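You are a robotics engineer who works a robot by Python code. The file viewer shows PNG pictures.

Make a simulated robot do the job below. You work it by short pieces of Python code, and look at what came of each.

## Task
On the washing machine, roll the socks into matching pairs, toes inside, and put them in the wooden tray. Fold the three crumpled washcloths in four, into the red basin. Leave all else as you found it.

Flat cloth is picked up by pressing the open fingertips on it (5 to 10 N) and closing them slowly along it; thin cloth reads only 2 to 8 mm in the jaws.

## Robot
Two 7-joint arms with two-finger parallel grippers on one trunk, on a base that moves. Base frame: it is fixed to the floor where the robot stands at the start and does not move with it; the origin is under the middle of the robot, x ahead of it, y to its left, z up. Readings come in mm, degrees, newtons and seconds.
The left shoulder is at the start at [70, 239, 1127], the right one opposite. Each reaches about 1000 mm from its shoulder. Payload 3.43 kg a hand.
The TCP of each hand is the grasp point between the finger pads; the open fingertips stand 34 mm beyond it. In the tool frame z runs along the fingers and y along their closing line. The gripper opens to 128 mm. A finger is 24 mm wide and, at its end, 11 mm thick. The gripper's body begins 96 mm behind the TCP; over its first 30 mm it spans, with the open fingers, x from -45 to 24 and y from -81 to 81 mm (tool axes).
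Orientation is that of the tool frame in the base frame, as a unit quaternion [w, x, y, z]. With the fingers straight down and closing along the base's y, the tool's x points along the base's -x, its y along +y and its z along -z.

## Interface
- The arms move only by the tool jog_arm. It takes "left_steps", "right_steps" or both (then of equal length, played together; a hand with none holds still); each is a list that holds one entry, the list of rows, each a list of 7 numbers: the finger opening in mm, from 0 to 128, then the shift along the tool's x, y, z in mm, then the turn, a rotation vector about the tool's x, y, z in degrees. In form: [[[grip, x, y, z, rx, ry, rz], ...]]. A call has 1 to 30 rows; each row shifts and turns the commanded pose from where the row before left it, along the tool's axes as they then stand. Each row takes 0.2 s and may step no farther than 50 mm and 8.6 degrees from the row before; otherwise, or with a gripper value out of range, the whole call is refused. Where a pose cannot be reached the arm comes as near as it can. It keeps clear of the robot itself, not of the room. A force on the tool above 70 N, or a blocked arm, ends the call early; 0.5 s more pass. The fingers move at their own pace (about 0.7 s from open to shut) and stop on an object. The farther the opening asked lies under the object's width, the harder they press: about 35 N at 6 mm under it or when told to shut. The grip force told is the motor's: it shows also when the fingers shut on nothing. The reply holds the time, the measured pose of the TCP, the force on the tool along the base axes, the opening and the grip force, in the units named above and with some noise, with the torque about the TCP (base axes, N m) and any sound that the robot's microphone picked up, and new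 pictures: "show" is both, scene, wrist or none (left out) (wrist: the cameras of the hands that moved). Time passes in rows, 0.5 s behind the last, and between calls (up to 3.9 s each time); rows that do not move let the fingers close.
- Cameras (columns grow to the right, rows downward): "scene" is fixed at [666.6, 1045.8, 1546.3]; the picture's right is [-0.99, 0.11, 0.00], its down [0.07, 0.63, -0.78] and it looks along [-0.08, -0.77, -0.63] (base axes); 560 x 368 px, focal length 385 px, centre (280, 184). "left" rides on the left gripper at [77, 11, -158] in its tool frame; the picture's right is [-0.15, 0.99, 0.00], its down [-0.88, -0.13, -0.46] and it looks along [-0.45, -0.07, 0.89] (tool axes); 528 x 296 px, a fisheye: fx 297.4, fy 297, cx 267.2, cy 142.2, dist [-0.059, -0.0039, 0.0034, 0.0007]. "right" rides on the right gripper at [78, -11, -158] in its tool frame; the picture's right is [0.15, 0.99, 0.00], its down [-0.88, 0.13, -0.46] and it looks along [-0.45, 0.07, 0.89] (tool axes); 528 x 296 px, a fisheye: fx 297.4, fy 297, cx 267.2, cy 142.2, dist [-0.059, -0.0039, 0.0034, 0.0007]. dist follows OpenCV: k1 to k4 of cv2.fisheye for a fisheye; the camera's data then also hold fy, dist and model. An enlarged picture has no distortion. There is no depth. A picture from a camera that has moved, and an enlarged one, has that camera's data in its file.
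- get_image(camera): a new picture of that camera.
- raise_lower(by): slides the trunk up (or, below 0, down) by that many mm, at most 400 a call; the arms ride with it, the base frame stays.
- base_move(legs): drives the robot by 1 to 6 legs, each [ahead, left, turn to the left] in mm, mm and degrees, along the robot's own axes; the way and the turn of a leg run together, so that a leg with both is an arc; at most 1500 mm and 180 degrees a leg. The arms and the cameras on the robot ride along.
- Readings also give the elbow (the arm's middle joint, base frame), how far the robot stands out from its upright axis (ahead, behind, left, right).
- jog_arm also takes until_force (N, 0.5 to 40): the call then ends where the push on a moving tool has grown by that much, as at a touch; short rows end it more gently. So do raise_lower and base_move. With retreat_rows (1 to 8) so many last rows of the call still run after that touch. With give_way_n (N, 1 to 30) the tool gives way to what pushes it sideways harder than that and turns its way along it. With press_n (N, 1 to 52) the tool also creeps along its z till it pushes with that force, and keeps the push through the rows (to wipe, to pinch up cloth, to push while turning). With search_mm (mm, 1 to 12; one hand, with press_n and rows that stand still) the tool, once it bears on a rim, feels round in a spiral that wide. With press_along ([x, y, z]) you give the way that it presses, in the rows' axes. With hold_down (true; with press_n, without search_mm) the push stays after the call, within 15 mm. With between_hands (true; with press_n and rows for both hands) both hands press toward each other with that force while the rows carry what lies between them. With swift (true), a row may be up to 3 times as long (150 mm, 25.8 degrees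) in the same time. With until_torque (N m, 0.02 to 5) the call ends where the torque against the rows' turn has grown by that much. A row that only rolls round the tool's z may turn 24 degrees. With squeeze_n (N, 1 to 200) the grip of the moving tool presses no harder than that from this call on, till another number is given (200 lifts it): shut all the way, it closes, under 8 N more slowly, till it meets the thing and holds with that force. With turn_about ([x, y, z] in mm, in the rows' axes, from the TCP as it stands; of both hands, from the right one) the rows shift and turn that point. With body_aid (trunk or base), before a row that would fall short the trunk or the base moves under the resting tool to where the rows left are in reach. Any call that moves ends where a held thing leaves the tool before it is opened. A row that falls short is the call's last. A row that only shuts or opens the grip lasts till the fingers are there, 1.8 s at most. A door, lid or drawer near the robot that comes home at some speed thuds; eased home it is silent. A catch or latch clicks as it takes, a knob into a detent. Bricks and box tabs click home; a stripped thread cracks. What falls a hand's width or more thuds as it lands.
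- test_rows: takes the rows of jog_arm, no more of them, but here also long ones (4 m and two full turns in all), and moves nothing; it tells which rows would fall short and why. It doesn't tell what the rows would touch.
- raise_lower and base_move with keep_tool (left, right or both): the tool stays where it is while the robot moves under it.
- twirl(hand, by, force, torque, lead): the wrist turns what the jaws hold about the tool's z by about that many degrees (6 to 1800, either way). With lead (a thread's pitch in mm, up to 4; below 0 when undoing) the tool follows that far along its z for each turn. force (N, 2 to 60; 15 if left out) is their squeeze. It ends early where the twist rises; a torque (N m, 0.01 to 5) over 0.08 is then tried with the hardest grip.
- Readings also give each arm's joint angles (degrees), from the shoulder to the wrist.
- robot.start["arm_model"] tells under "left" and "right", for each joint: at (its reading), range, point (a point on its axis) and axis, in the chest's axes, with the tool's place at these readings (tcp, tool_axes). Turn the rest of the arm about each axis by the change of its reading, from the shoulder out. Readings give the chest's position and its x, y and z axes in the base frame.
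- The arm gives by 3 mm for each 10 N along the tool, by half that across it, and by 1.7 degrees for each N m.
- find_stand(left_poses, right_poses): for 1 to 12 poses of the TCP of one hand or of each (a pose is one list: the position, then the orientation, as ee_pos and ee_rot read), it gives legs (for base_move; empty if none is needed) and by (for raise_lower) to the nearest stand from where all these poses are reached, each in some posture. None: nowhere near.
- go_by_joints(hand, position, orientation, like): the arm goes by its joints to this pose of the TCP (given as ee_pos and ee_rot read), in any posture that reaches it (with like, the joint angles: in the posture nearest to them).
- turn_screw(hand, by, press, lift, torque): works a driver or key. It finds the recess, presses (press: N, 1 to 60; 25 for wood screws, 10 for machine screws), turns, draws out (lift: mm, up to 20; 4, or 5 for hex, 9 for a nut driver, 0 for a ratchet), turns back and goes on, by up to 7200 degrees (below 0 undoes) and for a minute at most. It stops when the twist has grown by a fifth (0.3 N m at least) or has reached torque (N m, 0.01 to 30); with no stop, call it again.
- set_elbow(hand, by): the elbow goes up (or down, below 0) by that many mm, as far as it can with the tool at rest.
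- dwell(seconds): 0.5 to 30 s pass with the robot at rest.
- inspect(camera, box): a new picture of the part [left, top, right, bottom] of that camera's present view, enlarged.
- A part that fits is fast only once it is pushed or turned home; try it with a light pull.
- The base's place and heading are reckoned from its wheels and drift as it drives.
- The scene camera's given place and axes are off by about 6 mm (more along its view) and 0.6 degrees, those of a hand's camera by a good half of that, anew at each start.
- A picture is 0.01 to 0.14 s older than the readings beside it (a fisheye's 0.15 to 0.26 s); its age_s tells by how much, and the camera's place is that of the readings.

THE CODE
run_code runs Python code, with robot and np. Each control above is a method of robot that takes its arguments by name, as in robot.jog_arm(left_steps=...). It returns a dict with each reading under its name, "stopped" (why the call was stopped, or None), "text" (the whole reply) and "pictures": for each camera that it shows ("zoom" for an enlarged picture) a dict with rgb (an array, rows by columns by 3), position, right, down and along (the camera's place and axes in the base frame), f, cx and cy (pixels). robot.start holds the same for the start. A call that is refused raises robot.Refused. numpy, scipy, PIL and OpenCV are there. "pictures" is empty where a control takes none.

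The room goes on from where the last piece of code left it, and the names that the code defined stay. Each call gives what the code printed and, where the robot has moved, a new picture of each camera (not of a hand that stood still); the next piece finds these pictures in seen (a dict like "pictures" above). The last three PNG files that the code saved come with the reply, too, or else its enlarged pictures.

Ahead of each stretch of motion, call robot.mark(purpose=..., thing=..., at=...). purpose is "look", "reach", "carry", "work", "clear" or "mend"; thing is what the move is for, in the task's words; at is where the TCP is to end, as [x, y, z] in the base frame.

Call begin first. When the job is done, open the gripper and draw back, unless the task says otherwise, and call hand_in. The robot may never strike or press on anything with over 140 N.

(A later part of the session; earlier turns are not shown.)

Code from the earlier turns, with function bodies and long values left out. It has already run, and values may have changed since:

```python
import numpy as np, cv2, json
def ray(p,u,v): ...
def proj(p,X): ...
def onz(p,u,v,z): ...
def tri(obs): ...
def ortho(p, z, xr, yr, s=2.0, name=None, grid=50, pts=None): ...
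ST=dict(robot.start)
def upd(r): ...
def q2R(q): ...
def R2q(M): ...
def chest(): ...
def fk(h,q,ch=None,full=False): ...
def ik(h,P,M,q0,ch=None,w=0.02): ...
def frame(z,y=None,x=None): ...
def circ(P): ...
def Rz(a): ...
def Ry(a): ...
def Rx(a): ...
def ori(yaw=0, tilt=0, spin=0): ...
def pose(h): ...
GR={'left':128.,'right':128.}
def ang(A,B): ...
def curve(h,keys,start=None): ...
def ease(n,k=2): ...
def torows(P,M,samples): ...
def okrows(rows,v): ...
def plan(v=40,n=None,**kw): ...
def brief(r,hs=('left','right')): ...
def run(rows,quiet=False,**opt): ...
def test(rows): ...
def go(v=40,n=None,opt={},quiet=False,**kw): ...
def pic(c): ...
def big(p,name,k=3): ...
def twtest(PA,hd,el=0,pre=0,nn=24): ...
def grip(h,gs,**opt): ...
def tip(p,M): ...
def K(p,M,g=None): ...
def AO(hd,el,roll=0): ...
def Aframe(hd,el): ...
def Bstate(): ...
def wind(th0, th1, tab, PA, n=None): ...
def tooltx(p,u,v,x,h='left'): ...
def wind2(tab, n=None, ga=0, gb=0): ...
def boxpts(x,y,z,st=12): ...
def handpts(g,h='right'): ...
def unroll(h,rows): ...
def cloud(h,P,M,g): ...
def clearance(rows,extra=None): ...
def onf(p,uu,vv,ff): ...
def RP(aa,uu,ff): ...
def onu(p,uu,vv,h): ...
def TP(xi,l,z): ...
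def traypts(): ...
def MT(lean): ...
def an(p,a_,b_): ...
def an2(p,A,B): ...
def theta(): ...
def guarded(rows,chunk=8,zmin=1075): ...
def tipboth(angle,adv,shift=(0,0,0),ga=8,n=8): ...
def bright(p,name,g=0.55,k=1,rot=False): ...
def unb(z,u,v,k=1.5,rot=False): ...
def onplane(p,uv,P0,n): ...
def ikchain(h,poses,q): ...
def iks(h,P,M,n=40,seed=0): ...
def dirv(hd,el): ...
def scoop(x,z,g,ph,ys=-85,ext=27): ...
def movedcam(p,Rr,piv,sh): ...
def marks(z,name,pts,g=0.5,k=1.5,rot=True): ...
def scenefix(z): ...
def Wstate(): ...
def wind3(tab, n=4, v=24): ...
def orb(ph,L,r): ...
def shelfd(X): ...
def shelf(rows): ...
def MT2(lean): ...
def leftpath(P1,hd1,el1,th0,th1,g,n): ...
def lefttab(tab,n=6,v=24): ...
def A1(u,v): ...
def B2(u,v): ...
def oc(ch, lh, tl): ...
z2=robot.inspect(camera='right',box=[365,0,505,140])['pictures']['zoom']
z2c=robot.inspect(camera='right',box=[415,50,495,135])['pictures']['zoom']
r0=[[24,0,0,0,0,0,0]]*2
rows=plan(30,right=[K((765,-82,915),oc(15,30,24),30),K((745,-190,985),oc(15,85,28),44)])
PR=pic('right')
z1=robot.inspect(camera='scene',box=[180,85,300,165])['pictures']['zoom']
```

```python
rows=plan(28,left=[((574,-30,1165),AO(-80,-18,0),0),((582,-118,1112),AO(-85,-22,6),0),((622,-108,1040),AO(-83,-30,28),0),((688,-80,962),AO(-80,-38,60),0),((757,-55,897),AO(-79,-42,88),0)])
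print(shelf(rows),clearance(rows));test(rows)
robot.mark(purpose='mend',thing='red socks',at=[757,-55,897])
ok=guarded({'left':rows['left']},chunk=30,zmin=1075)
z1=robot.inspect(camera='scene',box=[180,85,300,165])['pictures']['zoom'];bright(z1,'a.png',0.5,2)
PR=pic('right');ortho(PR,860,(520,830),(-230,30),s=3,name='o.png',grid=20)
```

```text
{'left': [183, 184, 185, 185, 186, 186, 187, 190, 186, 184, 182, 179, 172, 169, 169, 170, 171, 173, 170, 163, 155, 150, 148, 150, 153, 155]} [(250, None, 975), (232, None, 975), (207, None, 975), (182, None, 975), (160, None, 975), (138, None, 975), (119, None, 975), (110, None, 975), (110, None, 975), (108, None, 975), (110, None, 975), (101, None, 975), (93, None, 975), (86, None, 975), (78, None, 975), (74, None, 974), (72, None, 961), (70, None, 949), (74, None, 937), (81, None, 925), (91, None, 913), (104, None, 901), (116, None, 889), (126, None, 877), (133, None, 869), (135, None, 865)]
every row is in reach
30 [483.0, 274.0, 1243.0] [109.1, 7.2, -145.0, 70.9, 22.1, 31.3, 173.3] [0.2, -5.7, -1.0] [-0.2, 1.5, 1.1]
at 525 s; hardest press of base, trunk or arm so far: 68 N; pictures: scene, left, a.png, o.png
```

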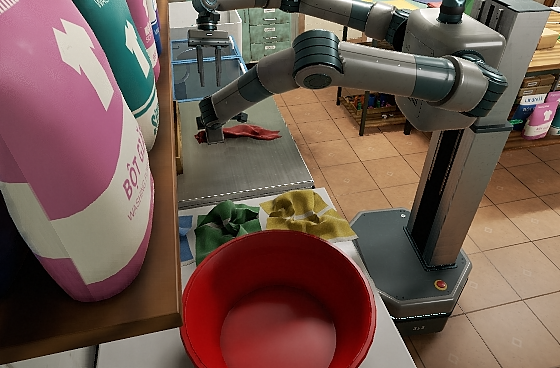

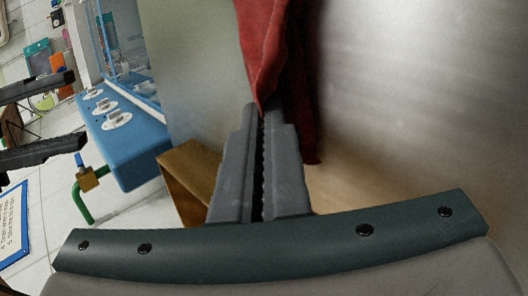

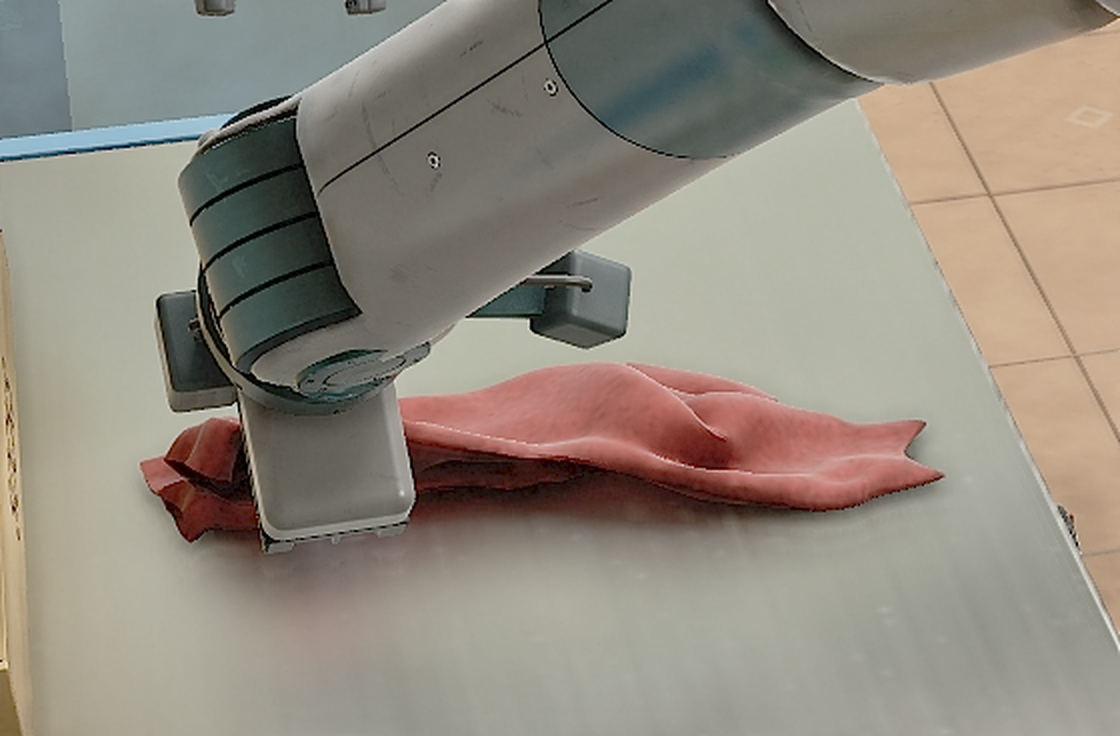

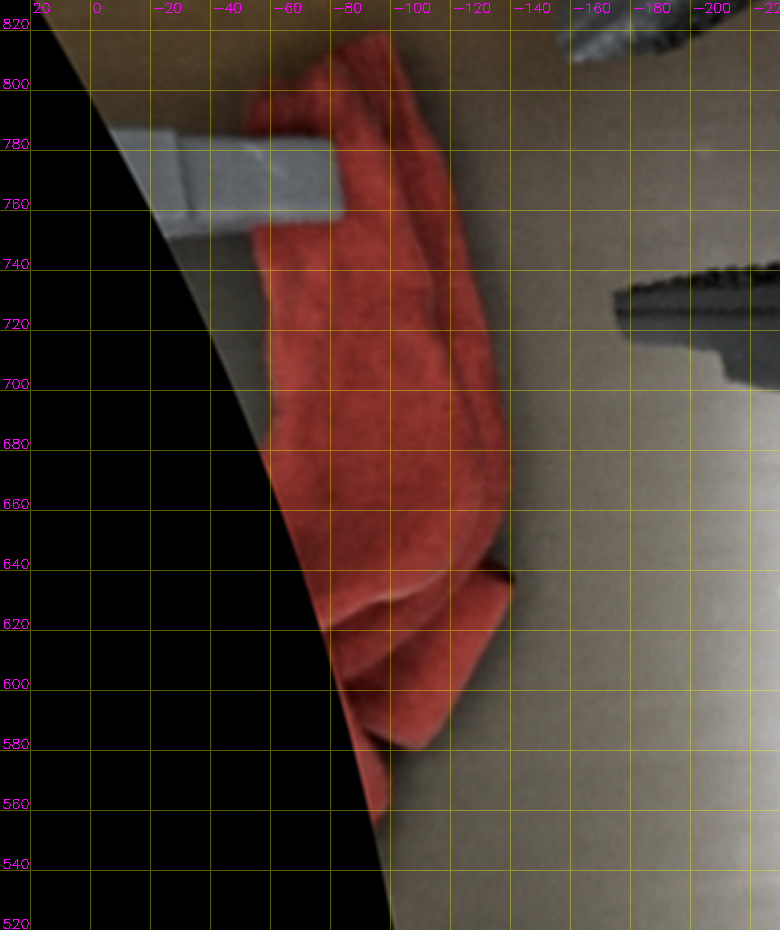

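```python
robot.mark(purpose='mend',thing='red socks',at=[771,-62,897])
rows=plan(10,left=[((771,-62,897),AO(-79,-42,88),0)])
r=run(rows,quiet=True)
robot.mark(purpose='clear',thing='red socks',at=[720,70,990])
rows=plan(12,left=[((771,-64,902),AO(-79,-47,86),18),((769,-52,905),AO(-79,-54,84),22)])
r=run(rows,quiet=True)
rows=plan(30,left=[((763,-18,912),AO(-79,-55,80),22),((720,70,990),AO(-76,-45,50),22)])
print(shelf(rows),clearance(rows))
r=run(rows)
z1=robot.inspect(camera='scene',box=[180,85,300,165])['pictures']['zoom'];bright(z1,'a.png',0.5,2)
PR=pic('right');ortho(PR,858,(560,870),(-200,10),s=3,name='o.png',grid=20)
```

```text
{'left': [143, 126, 102, 100, 101, 105, 104, 102]} [(124, None, 858), (134, None, 861), (147, None, 870), (163, None, 882), (174, None, 899), (189, None, 922), (202, None, 939), (210, None, 948)]
t=528.5 stopped=None
 left: pos [767.8, -53.8, 897.9] F [0.6, -6.4, -1.1] grip 21.4/0.0 q [109.3, 6.0, -146.6, 68.4, 22.1, 32.5, 171.9]
  >> left hand out of reach, approached as far as the arm can: row 2 (row 2: joint 3, 7 at its end (1 is at the shoulder); short by 15.0 mm and 6.0 degrees) | left joints allow a turn about the tool's z of: [360.0, 0.0] | hardest press of base, trunk or arm so far: 68 N | stops so far: 2
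at 528 s; hardest press of base, trunk or arm so far: 68 N; pictures: scene, left, a.png, o.png
```

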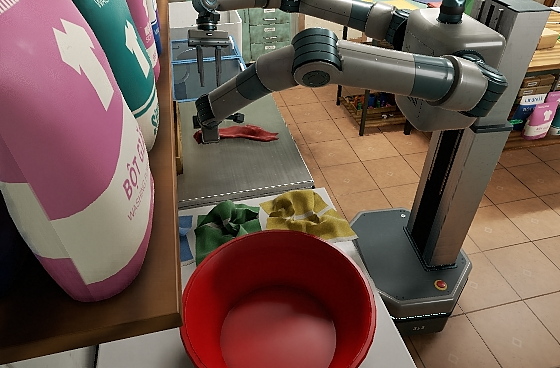

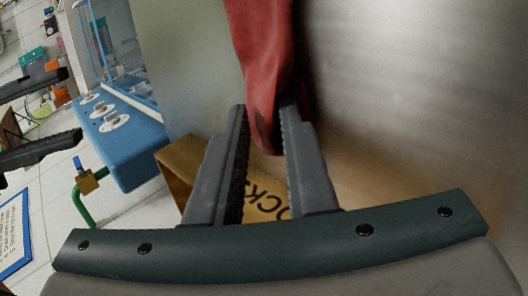

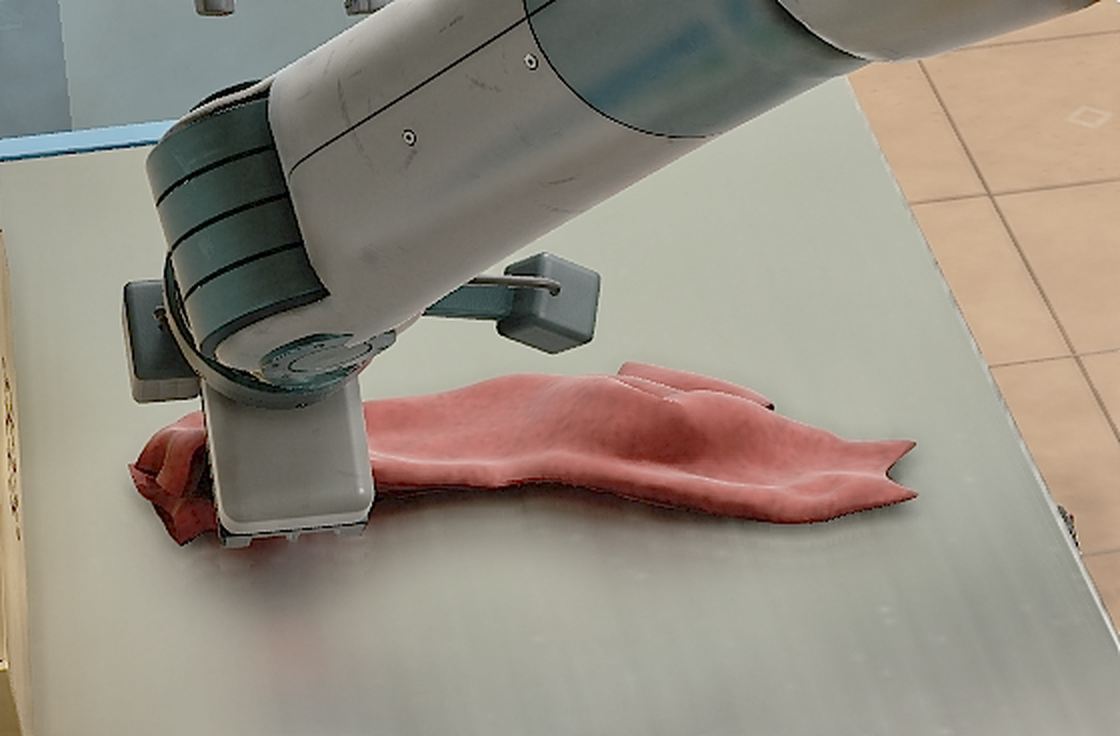

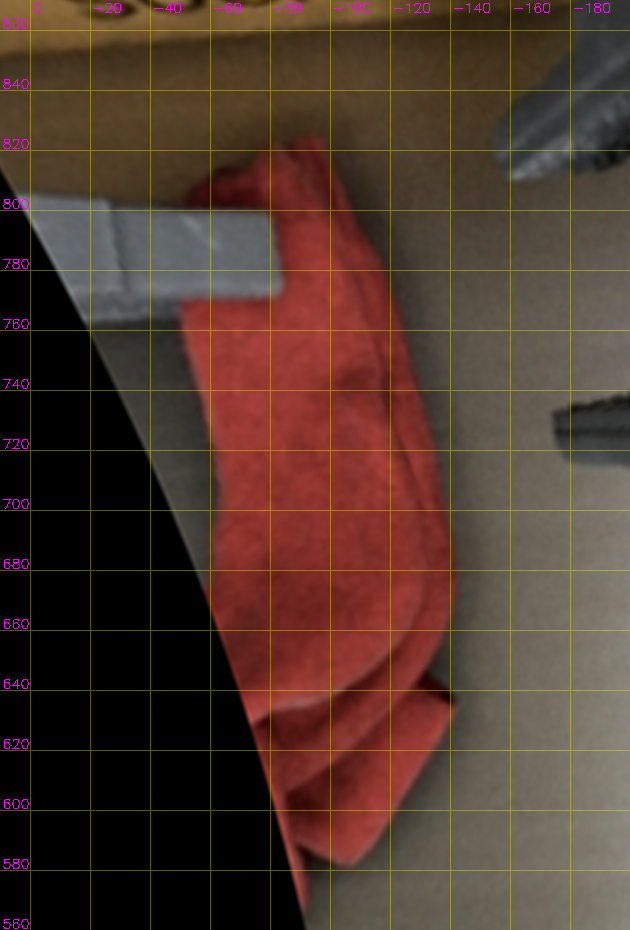

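```python
P,M=pose('left');print(theta(),np.degrees(np.arcsin(M[2,2])),np.degrees(np.arctan2(M[1,2],M[0,2])))
rows=plan(26,left=[((762,-22,908),AO(-77,-45,76),22),((745,15,940),AO(-75,-43,60),22),((690,90,1020),AO(-73,-35,25),22)])
print(shelf(rows),clearance(rows));t=test(rows)
```

```text
84.83589944310872 -43.165578630438915 -78.08831133544783
{'left': [144, 137, 130, 126, 126, 131, 134, 133, 128, 125, 124, 124]} [(132, None, 859), (143, None, 863), (151, None, 872), (156, None, 884), (162, None, 898), (171, None, 911), (182, None, 925), (195, None, 939), (209, None, 953), (224, None, 968), (233, None, 975), (238, None, 975)]
every row is in reach
at 528 s; hardest press of base, trunk or arm so far: 68 N; pictures: scene
```

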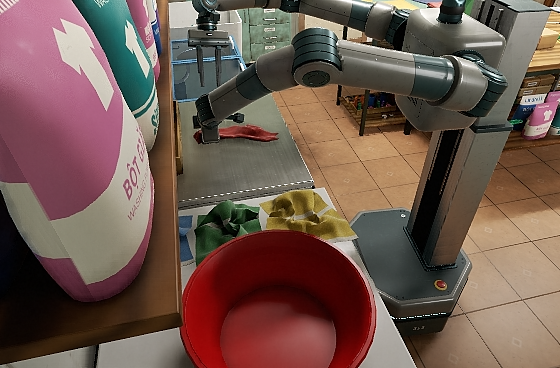

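```python
robot.mark(purpose='clear',thing='red socks',at=[690,90,1020])
r=run(rows);print(ST['left_elbow'])
z1=robot.inspect(camera='scene',box=[180,85,300,165])['pictures']['zoom'];bright(z1,'a.png',0.5,2)
PR=pic('right');ortho(PR,858,(560,870),(-200,10),s=3,name='o.png',grid=20)
```

```text
t=531.7 stopped=None
 left: pos [690.8, 90.8, 1020.2] F [1.2, -6.8, -1.3] grip 21.4/0.0 q [121.6, 35.8, -136.1, 96.8, -1.2, 25.5, 126.0]
  >> left joints allow a turn about the tool's z of: [350.0, -60.0] | hardest press of base, trunk or arm so far: 68 N | stops so far: 2
[390.0, 471.0, 1298.0]
at 532 s; hardest press of base, trunk or arm so far: 68 N; pictures: scene, left, a.png, o.png
```

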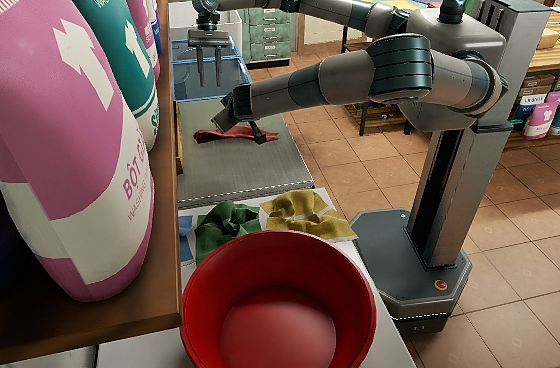

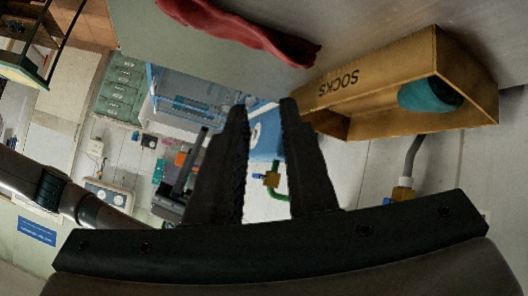

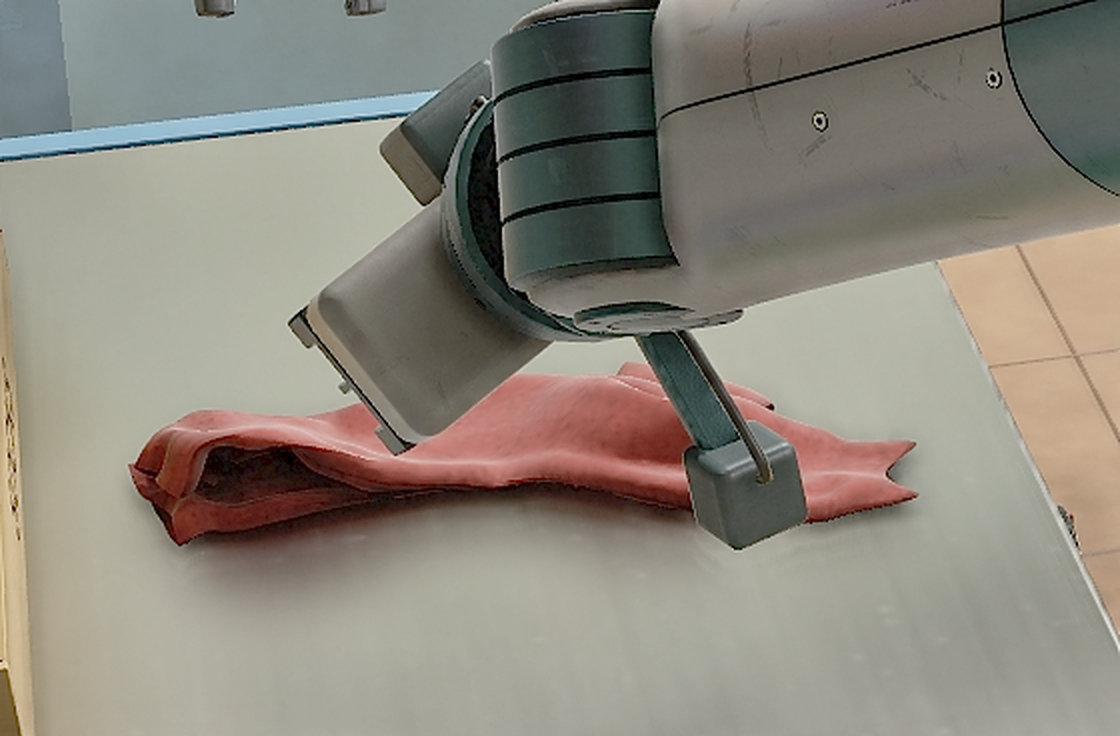

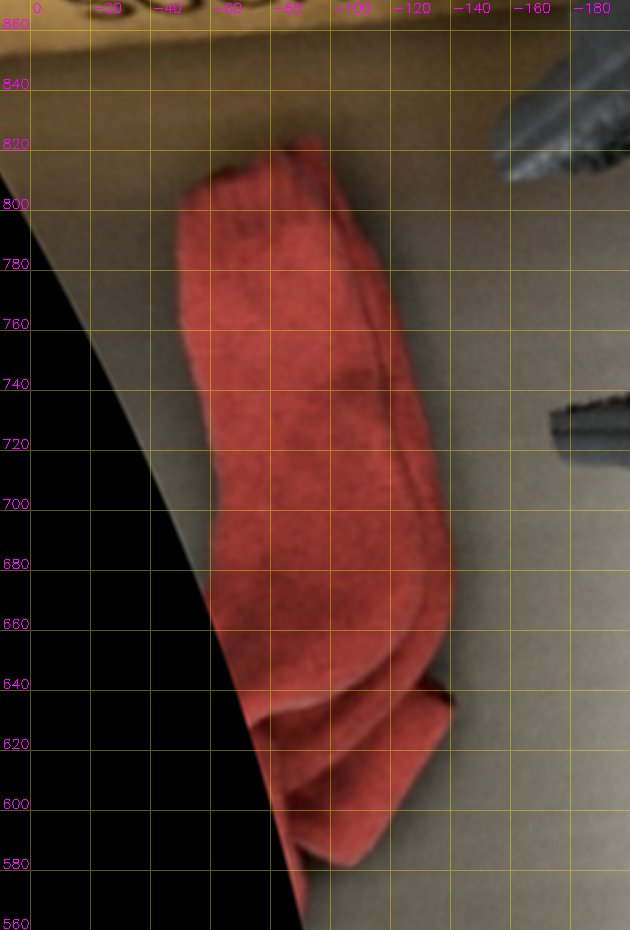

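```python
Mp=ori(16,22,0)
rows=plan(32,right=[K((772,-130,935),oc(60,45,22),80),K((796,-82,885),Mp,86),K((801,-79,860),Mp,86)])
print(shelf(rows),clearance(rows));test(rows)
robot.mark(purpose='reach',thing='red socks',at=[789,-82,887])
r=run(rows)
z2=robot.inspect(camera='right',box=[140,10,400,200])['pictures']['zoom'];bright(z2,'b.png',0.7,1.5,True)
```

```text
{'right': [85, 83, 80, 80, 82, 86, 93, 100, 106, 106, 109, 113, 120, 130, 133, 138, 145]} [(236, None, 972), (230, None, 967), (221, None, 959), (212, None, 951), (203, None, 943), (193, None, 935), (181, None, 928), (168, None, 920), (154, None, 913), (137, None, 908), (120, None, 905), (104, None, 902), (91, None, 898), (81, None, 892), (77, None, 884), (73, None, 869), (74, None, 856)]
every row is in reach
t=535.6 stopped=None
 right: pos [788.9, -81.9, 891.7] F [-0.2, 0.4, 0.8] grip 86.8/0.0 q [97.2, 20.1, -105.4, 76.5, -95.6, 62.2, -136.4]
  >> right joints allow a turn about the tool's z of: [310.0, -30.0] | hardest press of base, trunk or arm so far: 68 N | stops so far: 2
at 536 s; hardest press of base, trunk or arm so far: 68 N; pictures: scene, right, b.png
```

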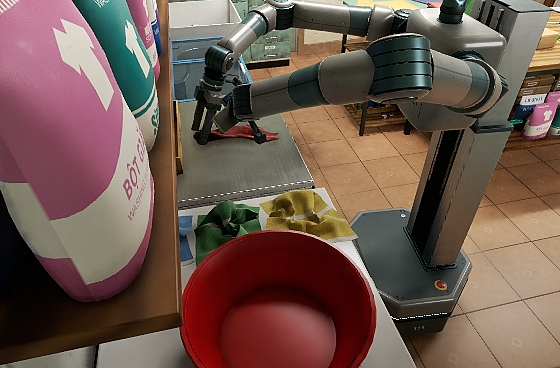

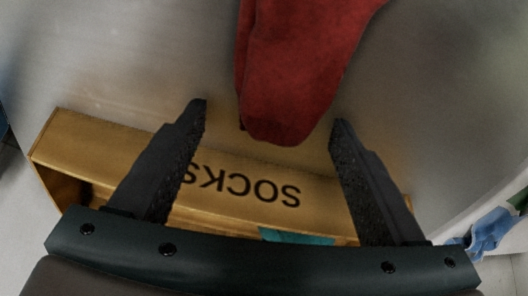

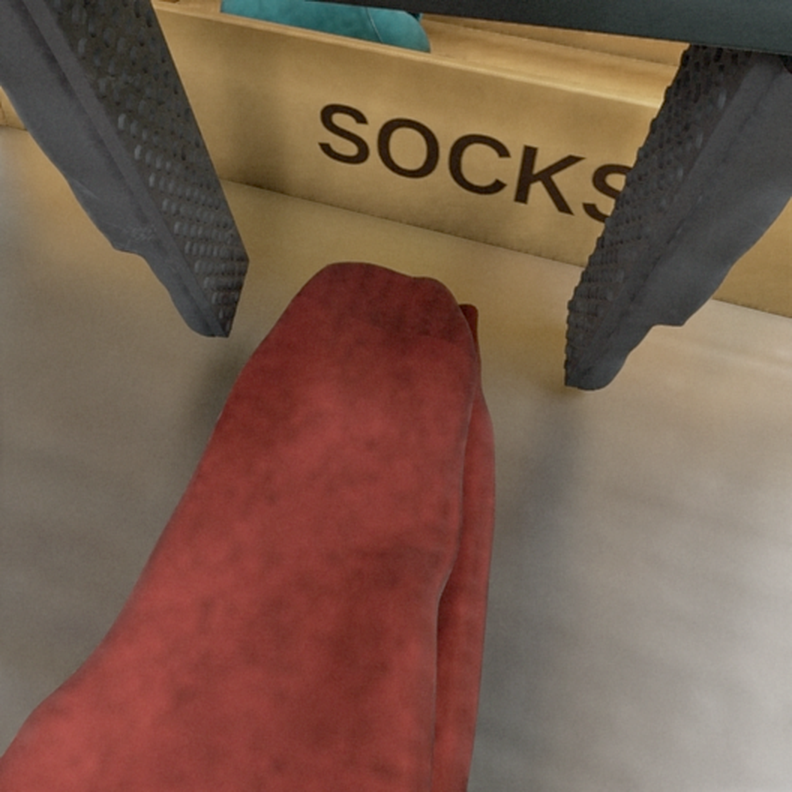

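```python
rows=plan(10,n=2,right=[K((798,-76,855.5),Mp,86)])
r=run(rows,quiet=True)
r=run({'right':[[g,0,0,0,0,0,0] for g in (86,86,72,58,44,32,22,12,0)]},press_n=3,squeeze_n=30)
z2=robot.inspect(camera='right',box=[170,10,370,180])['pictures']['zoom'];bright(z2,'b.png',0.7,1.5,True)
z1=robot.inspect(camera='scene',box=[185,110,245,155])['pictures']['zoom'];bright(z1,'a.png',0.5,1.6)
```

```text
t=540.7 stopped=None
 right: pos [786.4, -79.1, 886.0] F [0.1, 0.6, 3.8] grip 6.9/30.9 q [96.8, 19.9, -105.6, 76.7, -96.1, 62.1, -135.8]
  >> right joints allow a turn about the tool's z of: [310.0, -30.0] | hardest press of base, trunk or arm so far: 68 N | stops so far: 2
at 541 s; hardest press of base, trunk or arm so far: 68 N; pictures: scene, right, b.png, a.png
```

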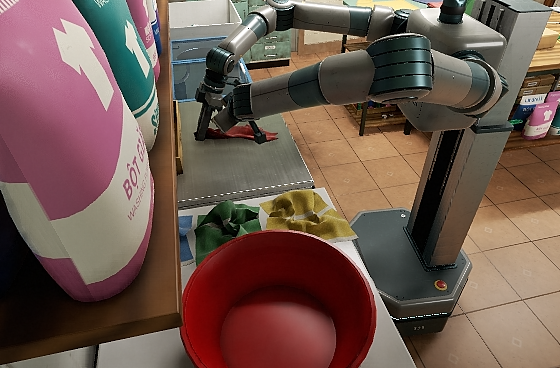

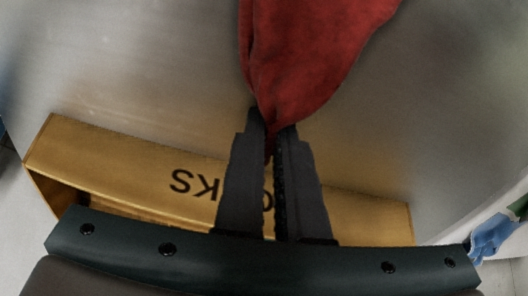

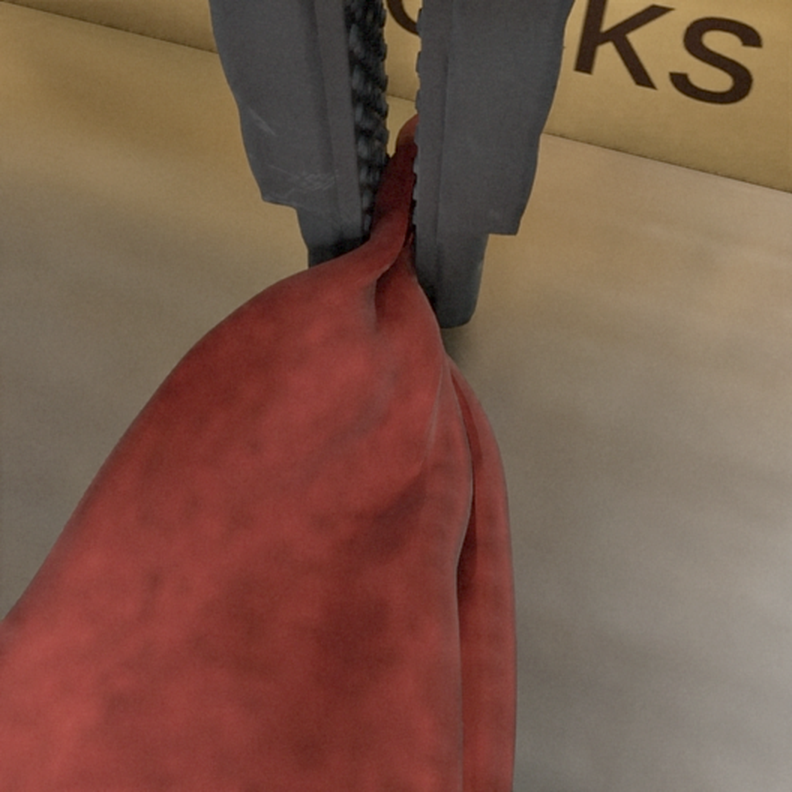

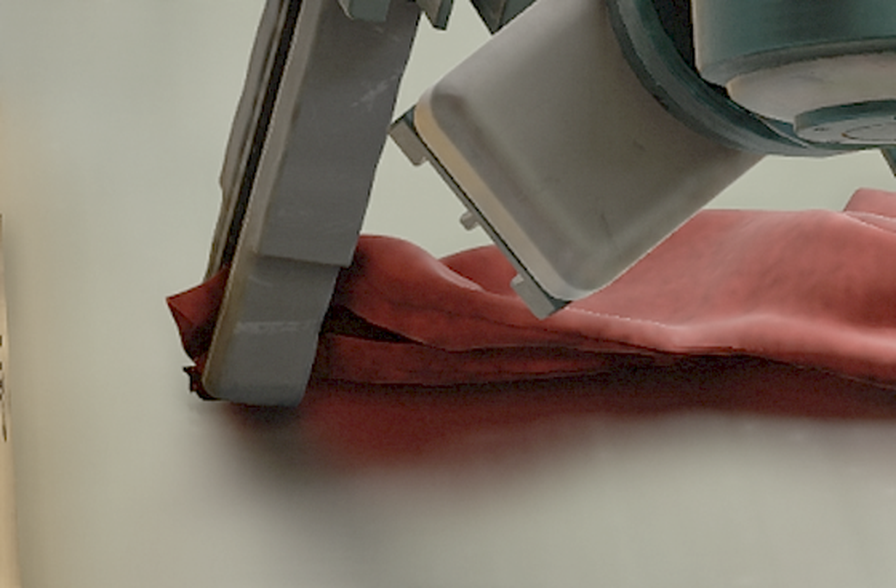

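```python
rows=plan(34,right=[K((760,-88,925),ori(16,28,0),0),K((680,-105,1090),ori(16,42,0),0),K((622,-115,1330),ori(17,52,0),0)],left=[((630,110,1075),AO(-73,-29,10),45),((575,95,1125),AO(-73,-26,0),64)])
print(shelf(rows),clearance(rows));test(rows)
robot.mark(purpose='mend',thing='red socks',at=[596,-123,1351])
r=run(rows);print(ST['left_elbow'],ST['right_elbow'])
z1=robot.inspect(camera='scene',box=[215,0,305,120])['pictures']['zoom'];bright(z1,'a.png',0.45,2.2)
PL=pic('left');bright(PL,'l.png',0.55,2,True)
PR=pic('right');bright(PR,'r.png',0.6,2,True)
```

```text
{'right': [152, 161, 177, 179, 188, 193, 204, 214, 215, 203, 198, 200, 206, 210, 212], 'left': [124, 127, 133, 140, 140, 143, 146, 151, 156, 163, 170, 175, 180, 185, 187]} [(73, None, 861), (78, None, 883), (84, None, 916), (95, None, 950), (111, None, 984), (130, None, 1019), (149, None, 1036), (168, None, 1045), (177, None, 1053), (187, None, 1062), (200, None, 1071), (218, None, 1079), (238, None, 1087), (253, None, 1092), (260, None, 1094)]
every row is in reach
t=545.7 stopped=None
 right: pos [594.8, -123.1, 1349.8] F [-0.5, 1.3, 1.2] grip 6.9/30.7 q [135.8, 38.6, -88.3, 108.3, -89.7, 77.2, -121.4]
 left: pos [575.0, 94.2, 1125.0] F [1.4, -7.4, -1.5] grip 63.4/0.0 q [134.0, 49.2, -132.2, 118.4, -9.5, 18.4, 114.7]
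  >> left joints allow a turn about the tool's z of: [340.0, -90.0] | right joints allow a turn about the tool's z of: [290.0, -50.0] | hardest press of base, trunk or arm so far: 68 N | stops so far: 2
[300.0, 548.0, 1320.0] [315.0, -482.0, 1384.0]
at 547 s; hardest press of base, trunk or arm so far: 68 N; pictures: scene, right, left, a.png, l.png, r.png
```

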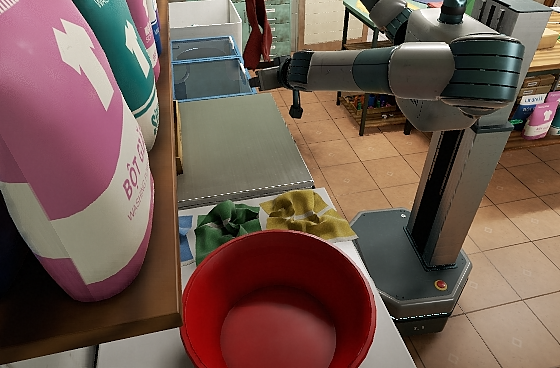

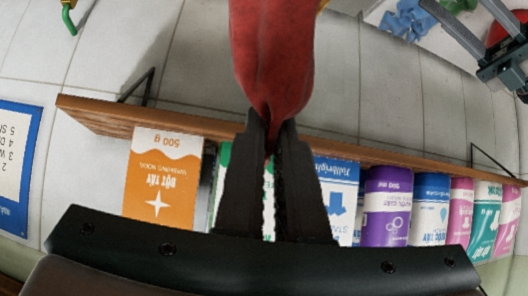

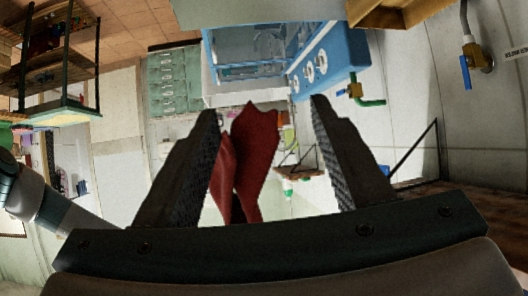

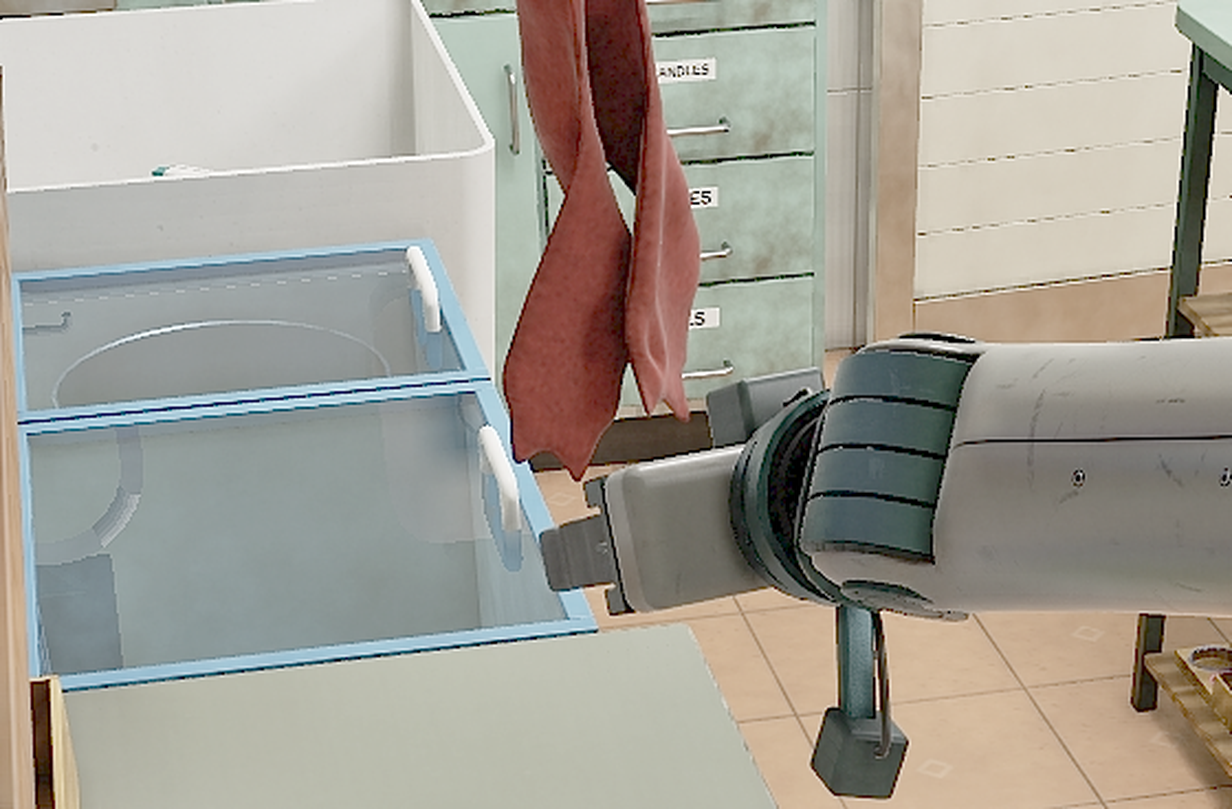

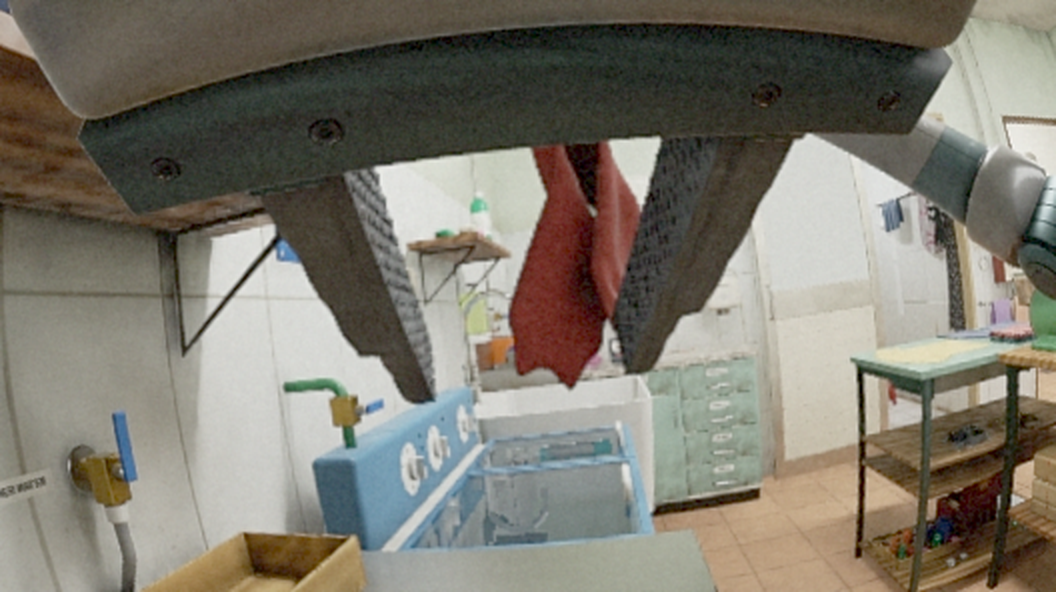

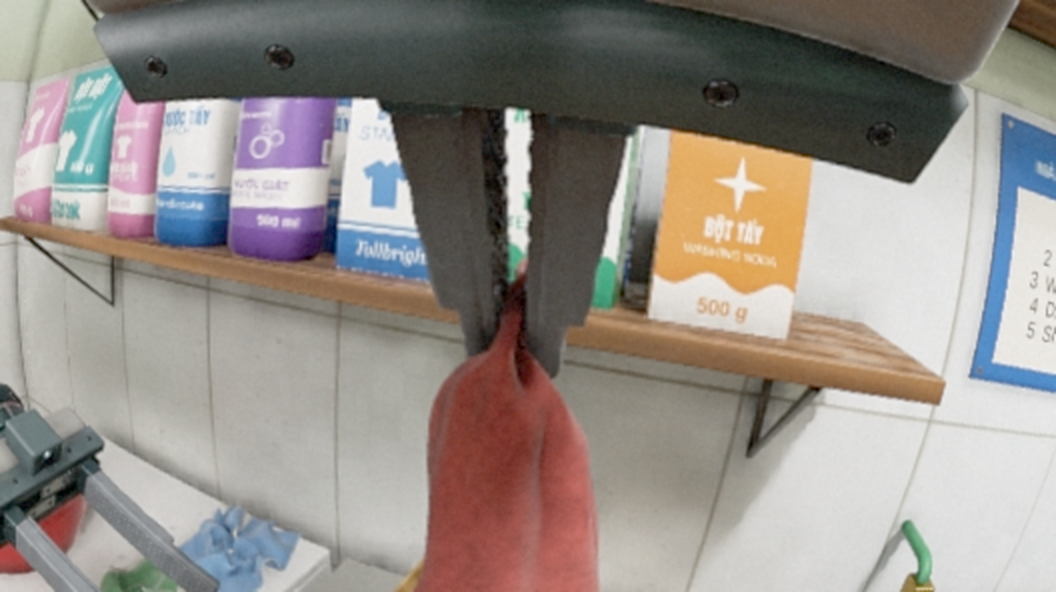

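```python
z1=robot.inspect(camera='scene',box=[232,0,288,68])['pictures']['zoom'];bright(z1,'a.png',0.42,2.4)
z3=robot.inspect(camera='left',box=[195,90,295,230])['pictures']['zoom'];bright(z3,'c.png',0.42,1.8,True)
```

```text
at 547 s; hardest press of base, trunk or arm so far: 68 N; pictures: a.png, c.png
```

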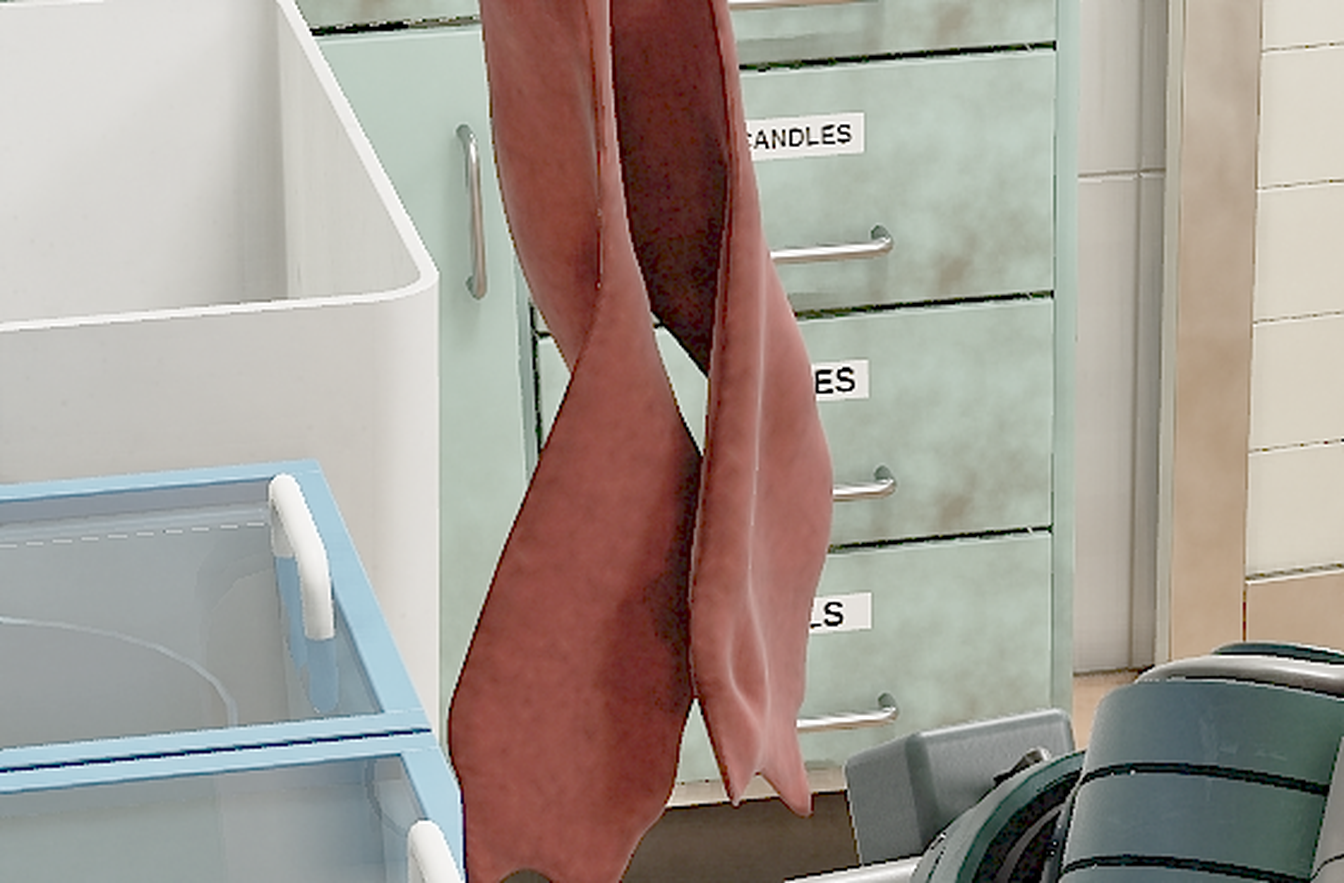

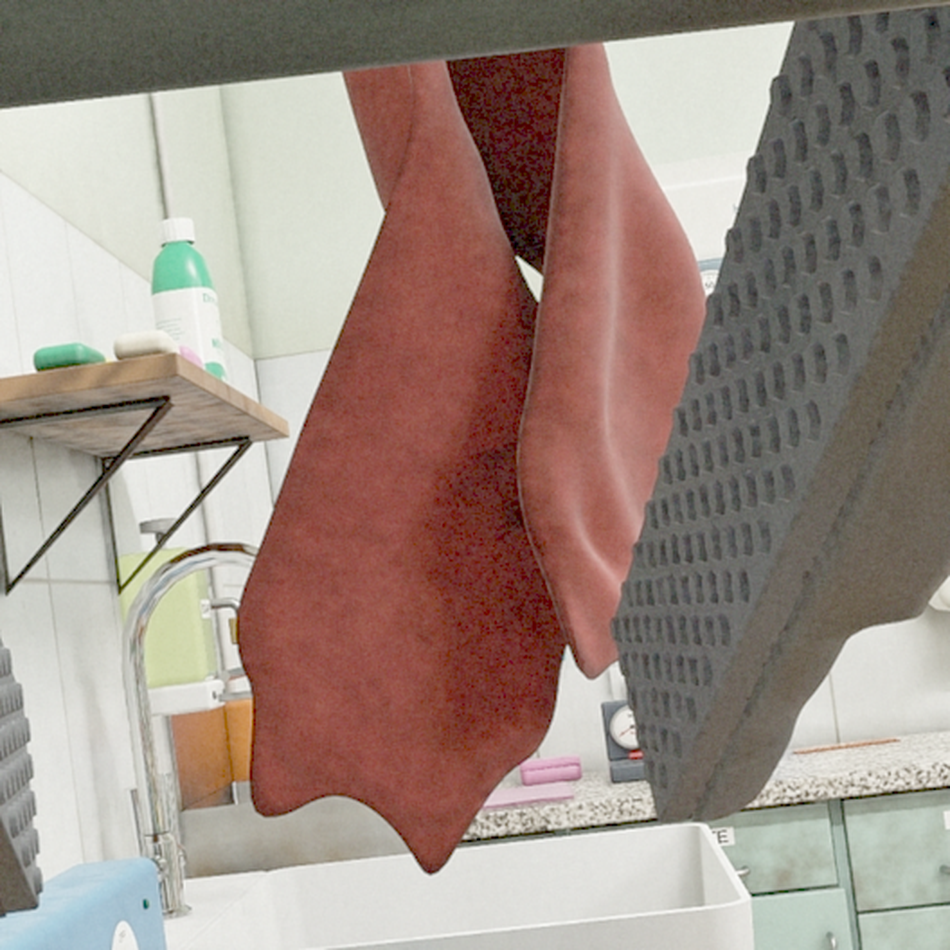

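```python
z1b=robot.inspect(camera='scene',box=[232,10,288,78])['pictures']['zoom'];bright(z1b,'a.png',0.42,2.4)
Z1=scenefix(z1)
def A1(u,v): return unb(z1,u,v,2.4)
def C3(u,v): return unb(z3,u,v,1.8,True)
for nm,a_,b_ in [('B instep bulge',(450,725),(238,625)),('B ankle',(597,290),(410,140)),('B sole low',(665,808),(540,748)),('T toe1',(736,804),(590,678)),('T heel',(832,480),(706,305)),('T instep',(690,640),(518,470))]:
    print(nm,tri([(Z1,*A1(*a_)),(z3,*C3(*b_))]))
```

```text
B instep bulge (array([ 631.1,  -76. , 1126.3]), [0.5, 0.5])
B ankle (array([ 591.7,  -96.5, 1214. ]), [1.8, 1.8])
B sole low (array([ 581.6,  -99.9, 1095.5]), [0.7, 0.7])
T toe1 (array([ 567.2,  -65.8, 1109.2]), [0.7, 0.7])
T heel (array([ 540.9,  -90.5, 1173. ]), [1.8, 1.8])
T instep (array([ 575.7,  -68.2, 1146.5]), [1.4, 1.4])
at 547 s; hardest press of base, trunk or arm so far: 68 N; pictures: a.png
```

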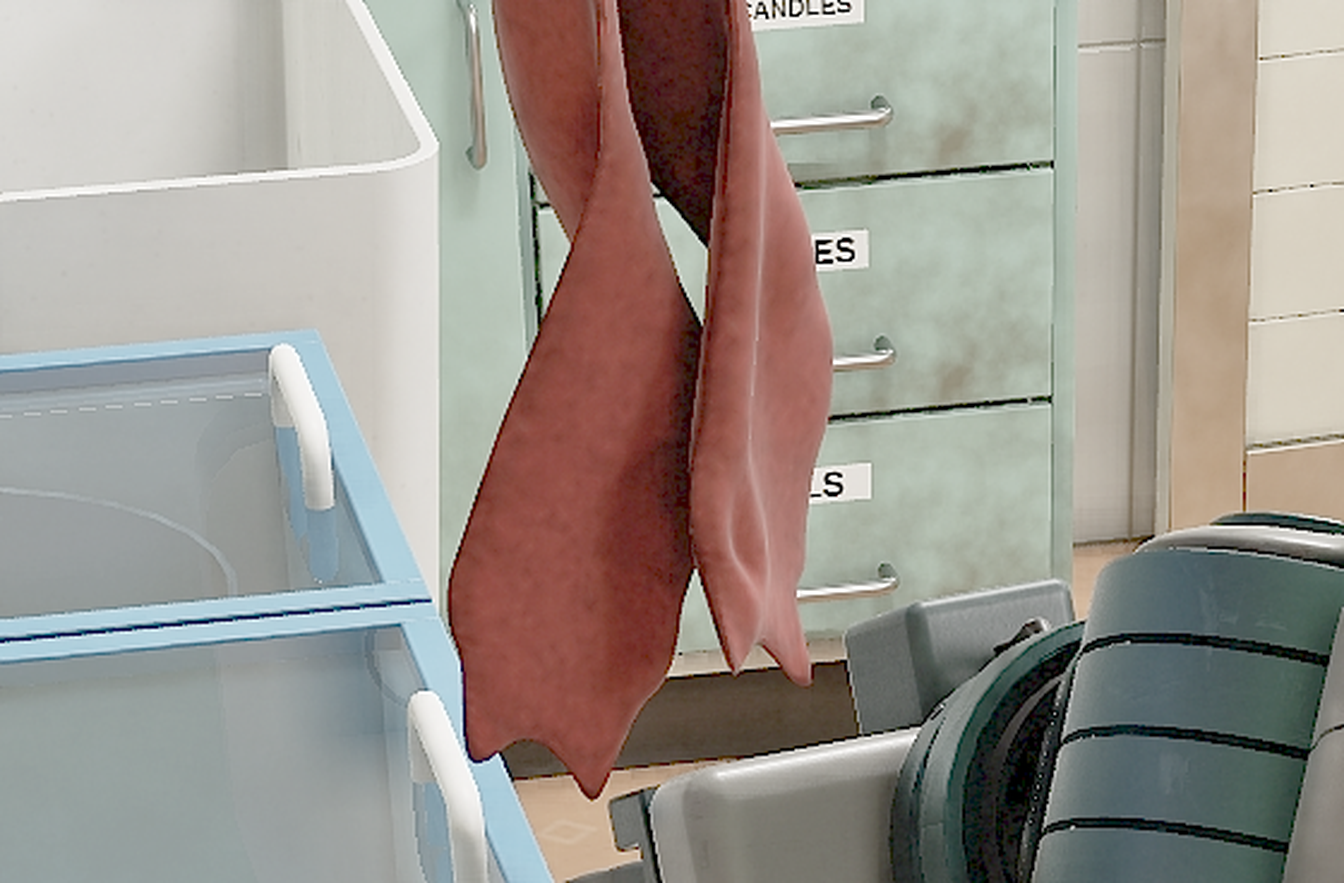

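```python
Ms=AO(-73,-26,0)
rows=plan(32,left=[((556,-10,1235),Ms,92),((572,-80,1243),Ms,92),((587,-130,1220),Ms,92)])
print(shelf(rows),clearance(rows));test(rows)
robot.mark(purpose='work',thing='red socks',at=[587,-130,1220])
r=run(rows);print(ST['left_elbow'])
z1=robot.inspect(camera='scene',box=[215,0,305,100])['pictures']['zoom'];bright(z1,'a.png',0.45,2)
PL=pic('left');bright(PL,'l.png',0.55,2,True)
PR=pic('right');bright(PR,'r.png',0.6,2,True)
```

```text
{'left': [187, 189, 194, 200, 204, 205, 200, 195, 192, 190]} [(244, None, 1107), (220, None, 1132), (185, None, 1163), (151, None, 1187), (122, None, 1202), (99, None, 1208), (78, None, 1212), (54, None, 1208), (56, None, 1196), (50, None, 1189)]
every row is in reach
t=549.2 stopped=None
 left: pos [586.4, -130.2, 1219.6] F [0.9, -7.2, -1.1] grip 92.4/0.1 q [137.8, 19.5, -123.4, 106.0, 2.4, 9.0, 125.9]
  >> left joints allow a turn about the tool's z of: [360.0, -110.0] | hardest press of base, trunk or arm so far: 68 N | stops so far: 2
[361.0, 356.0, 1422.0]
at 549 s; hardest press of base, trunk or arm so far: 68 N; pictures: scene, left, a.png, l.png, r.png
```

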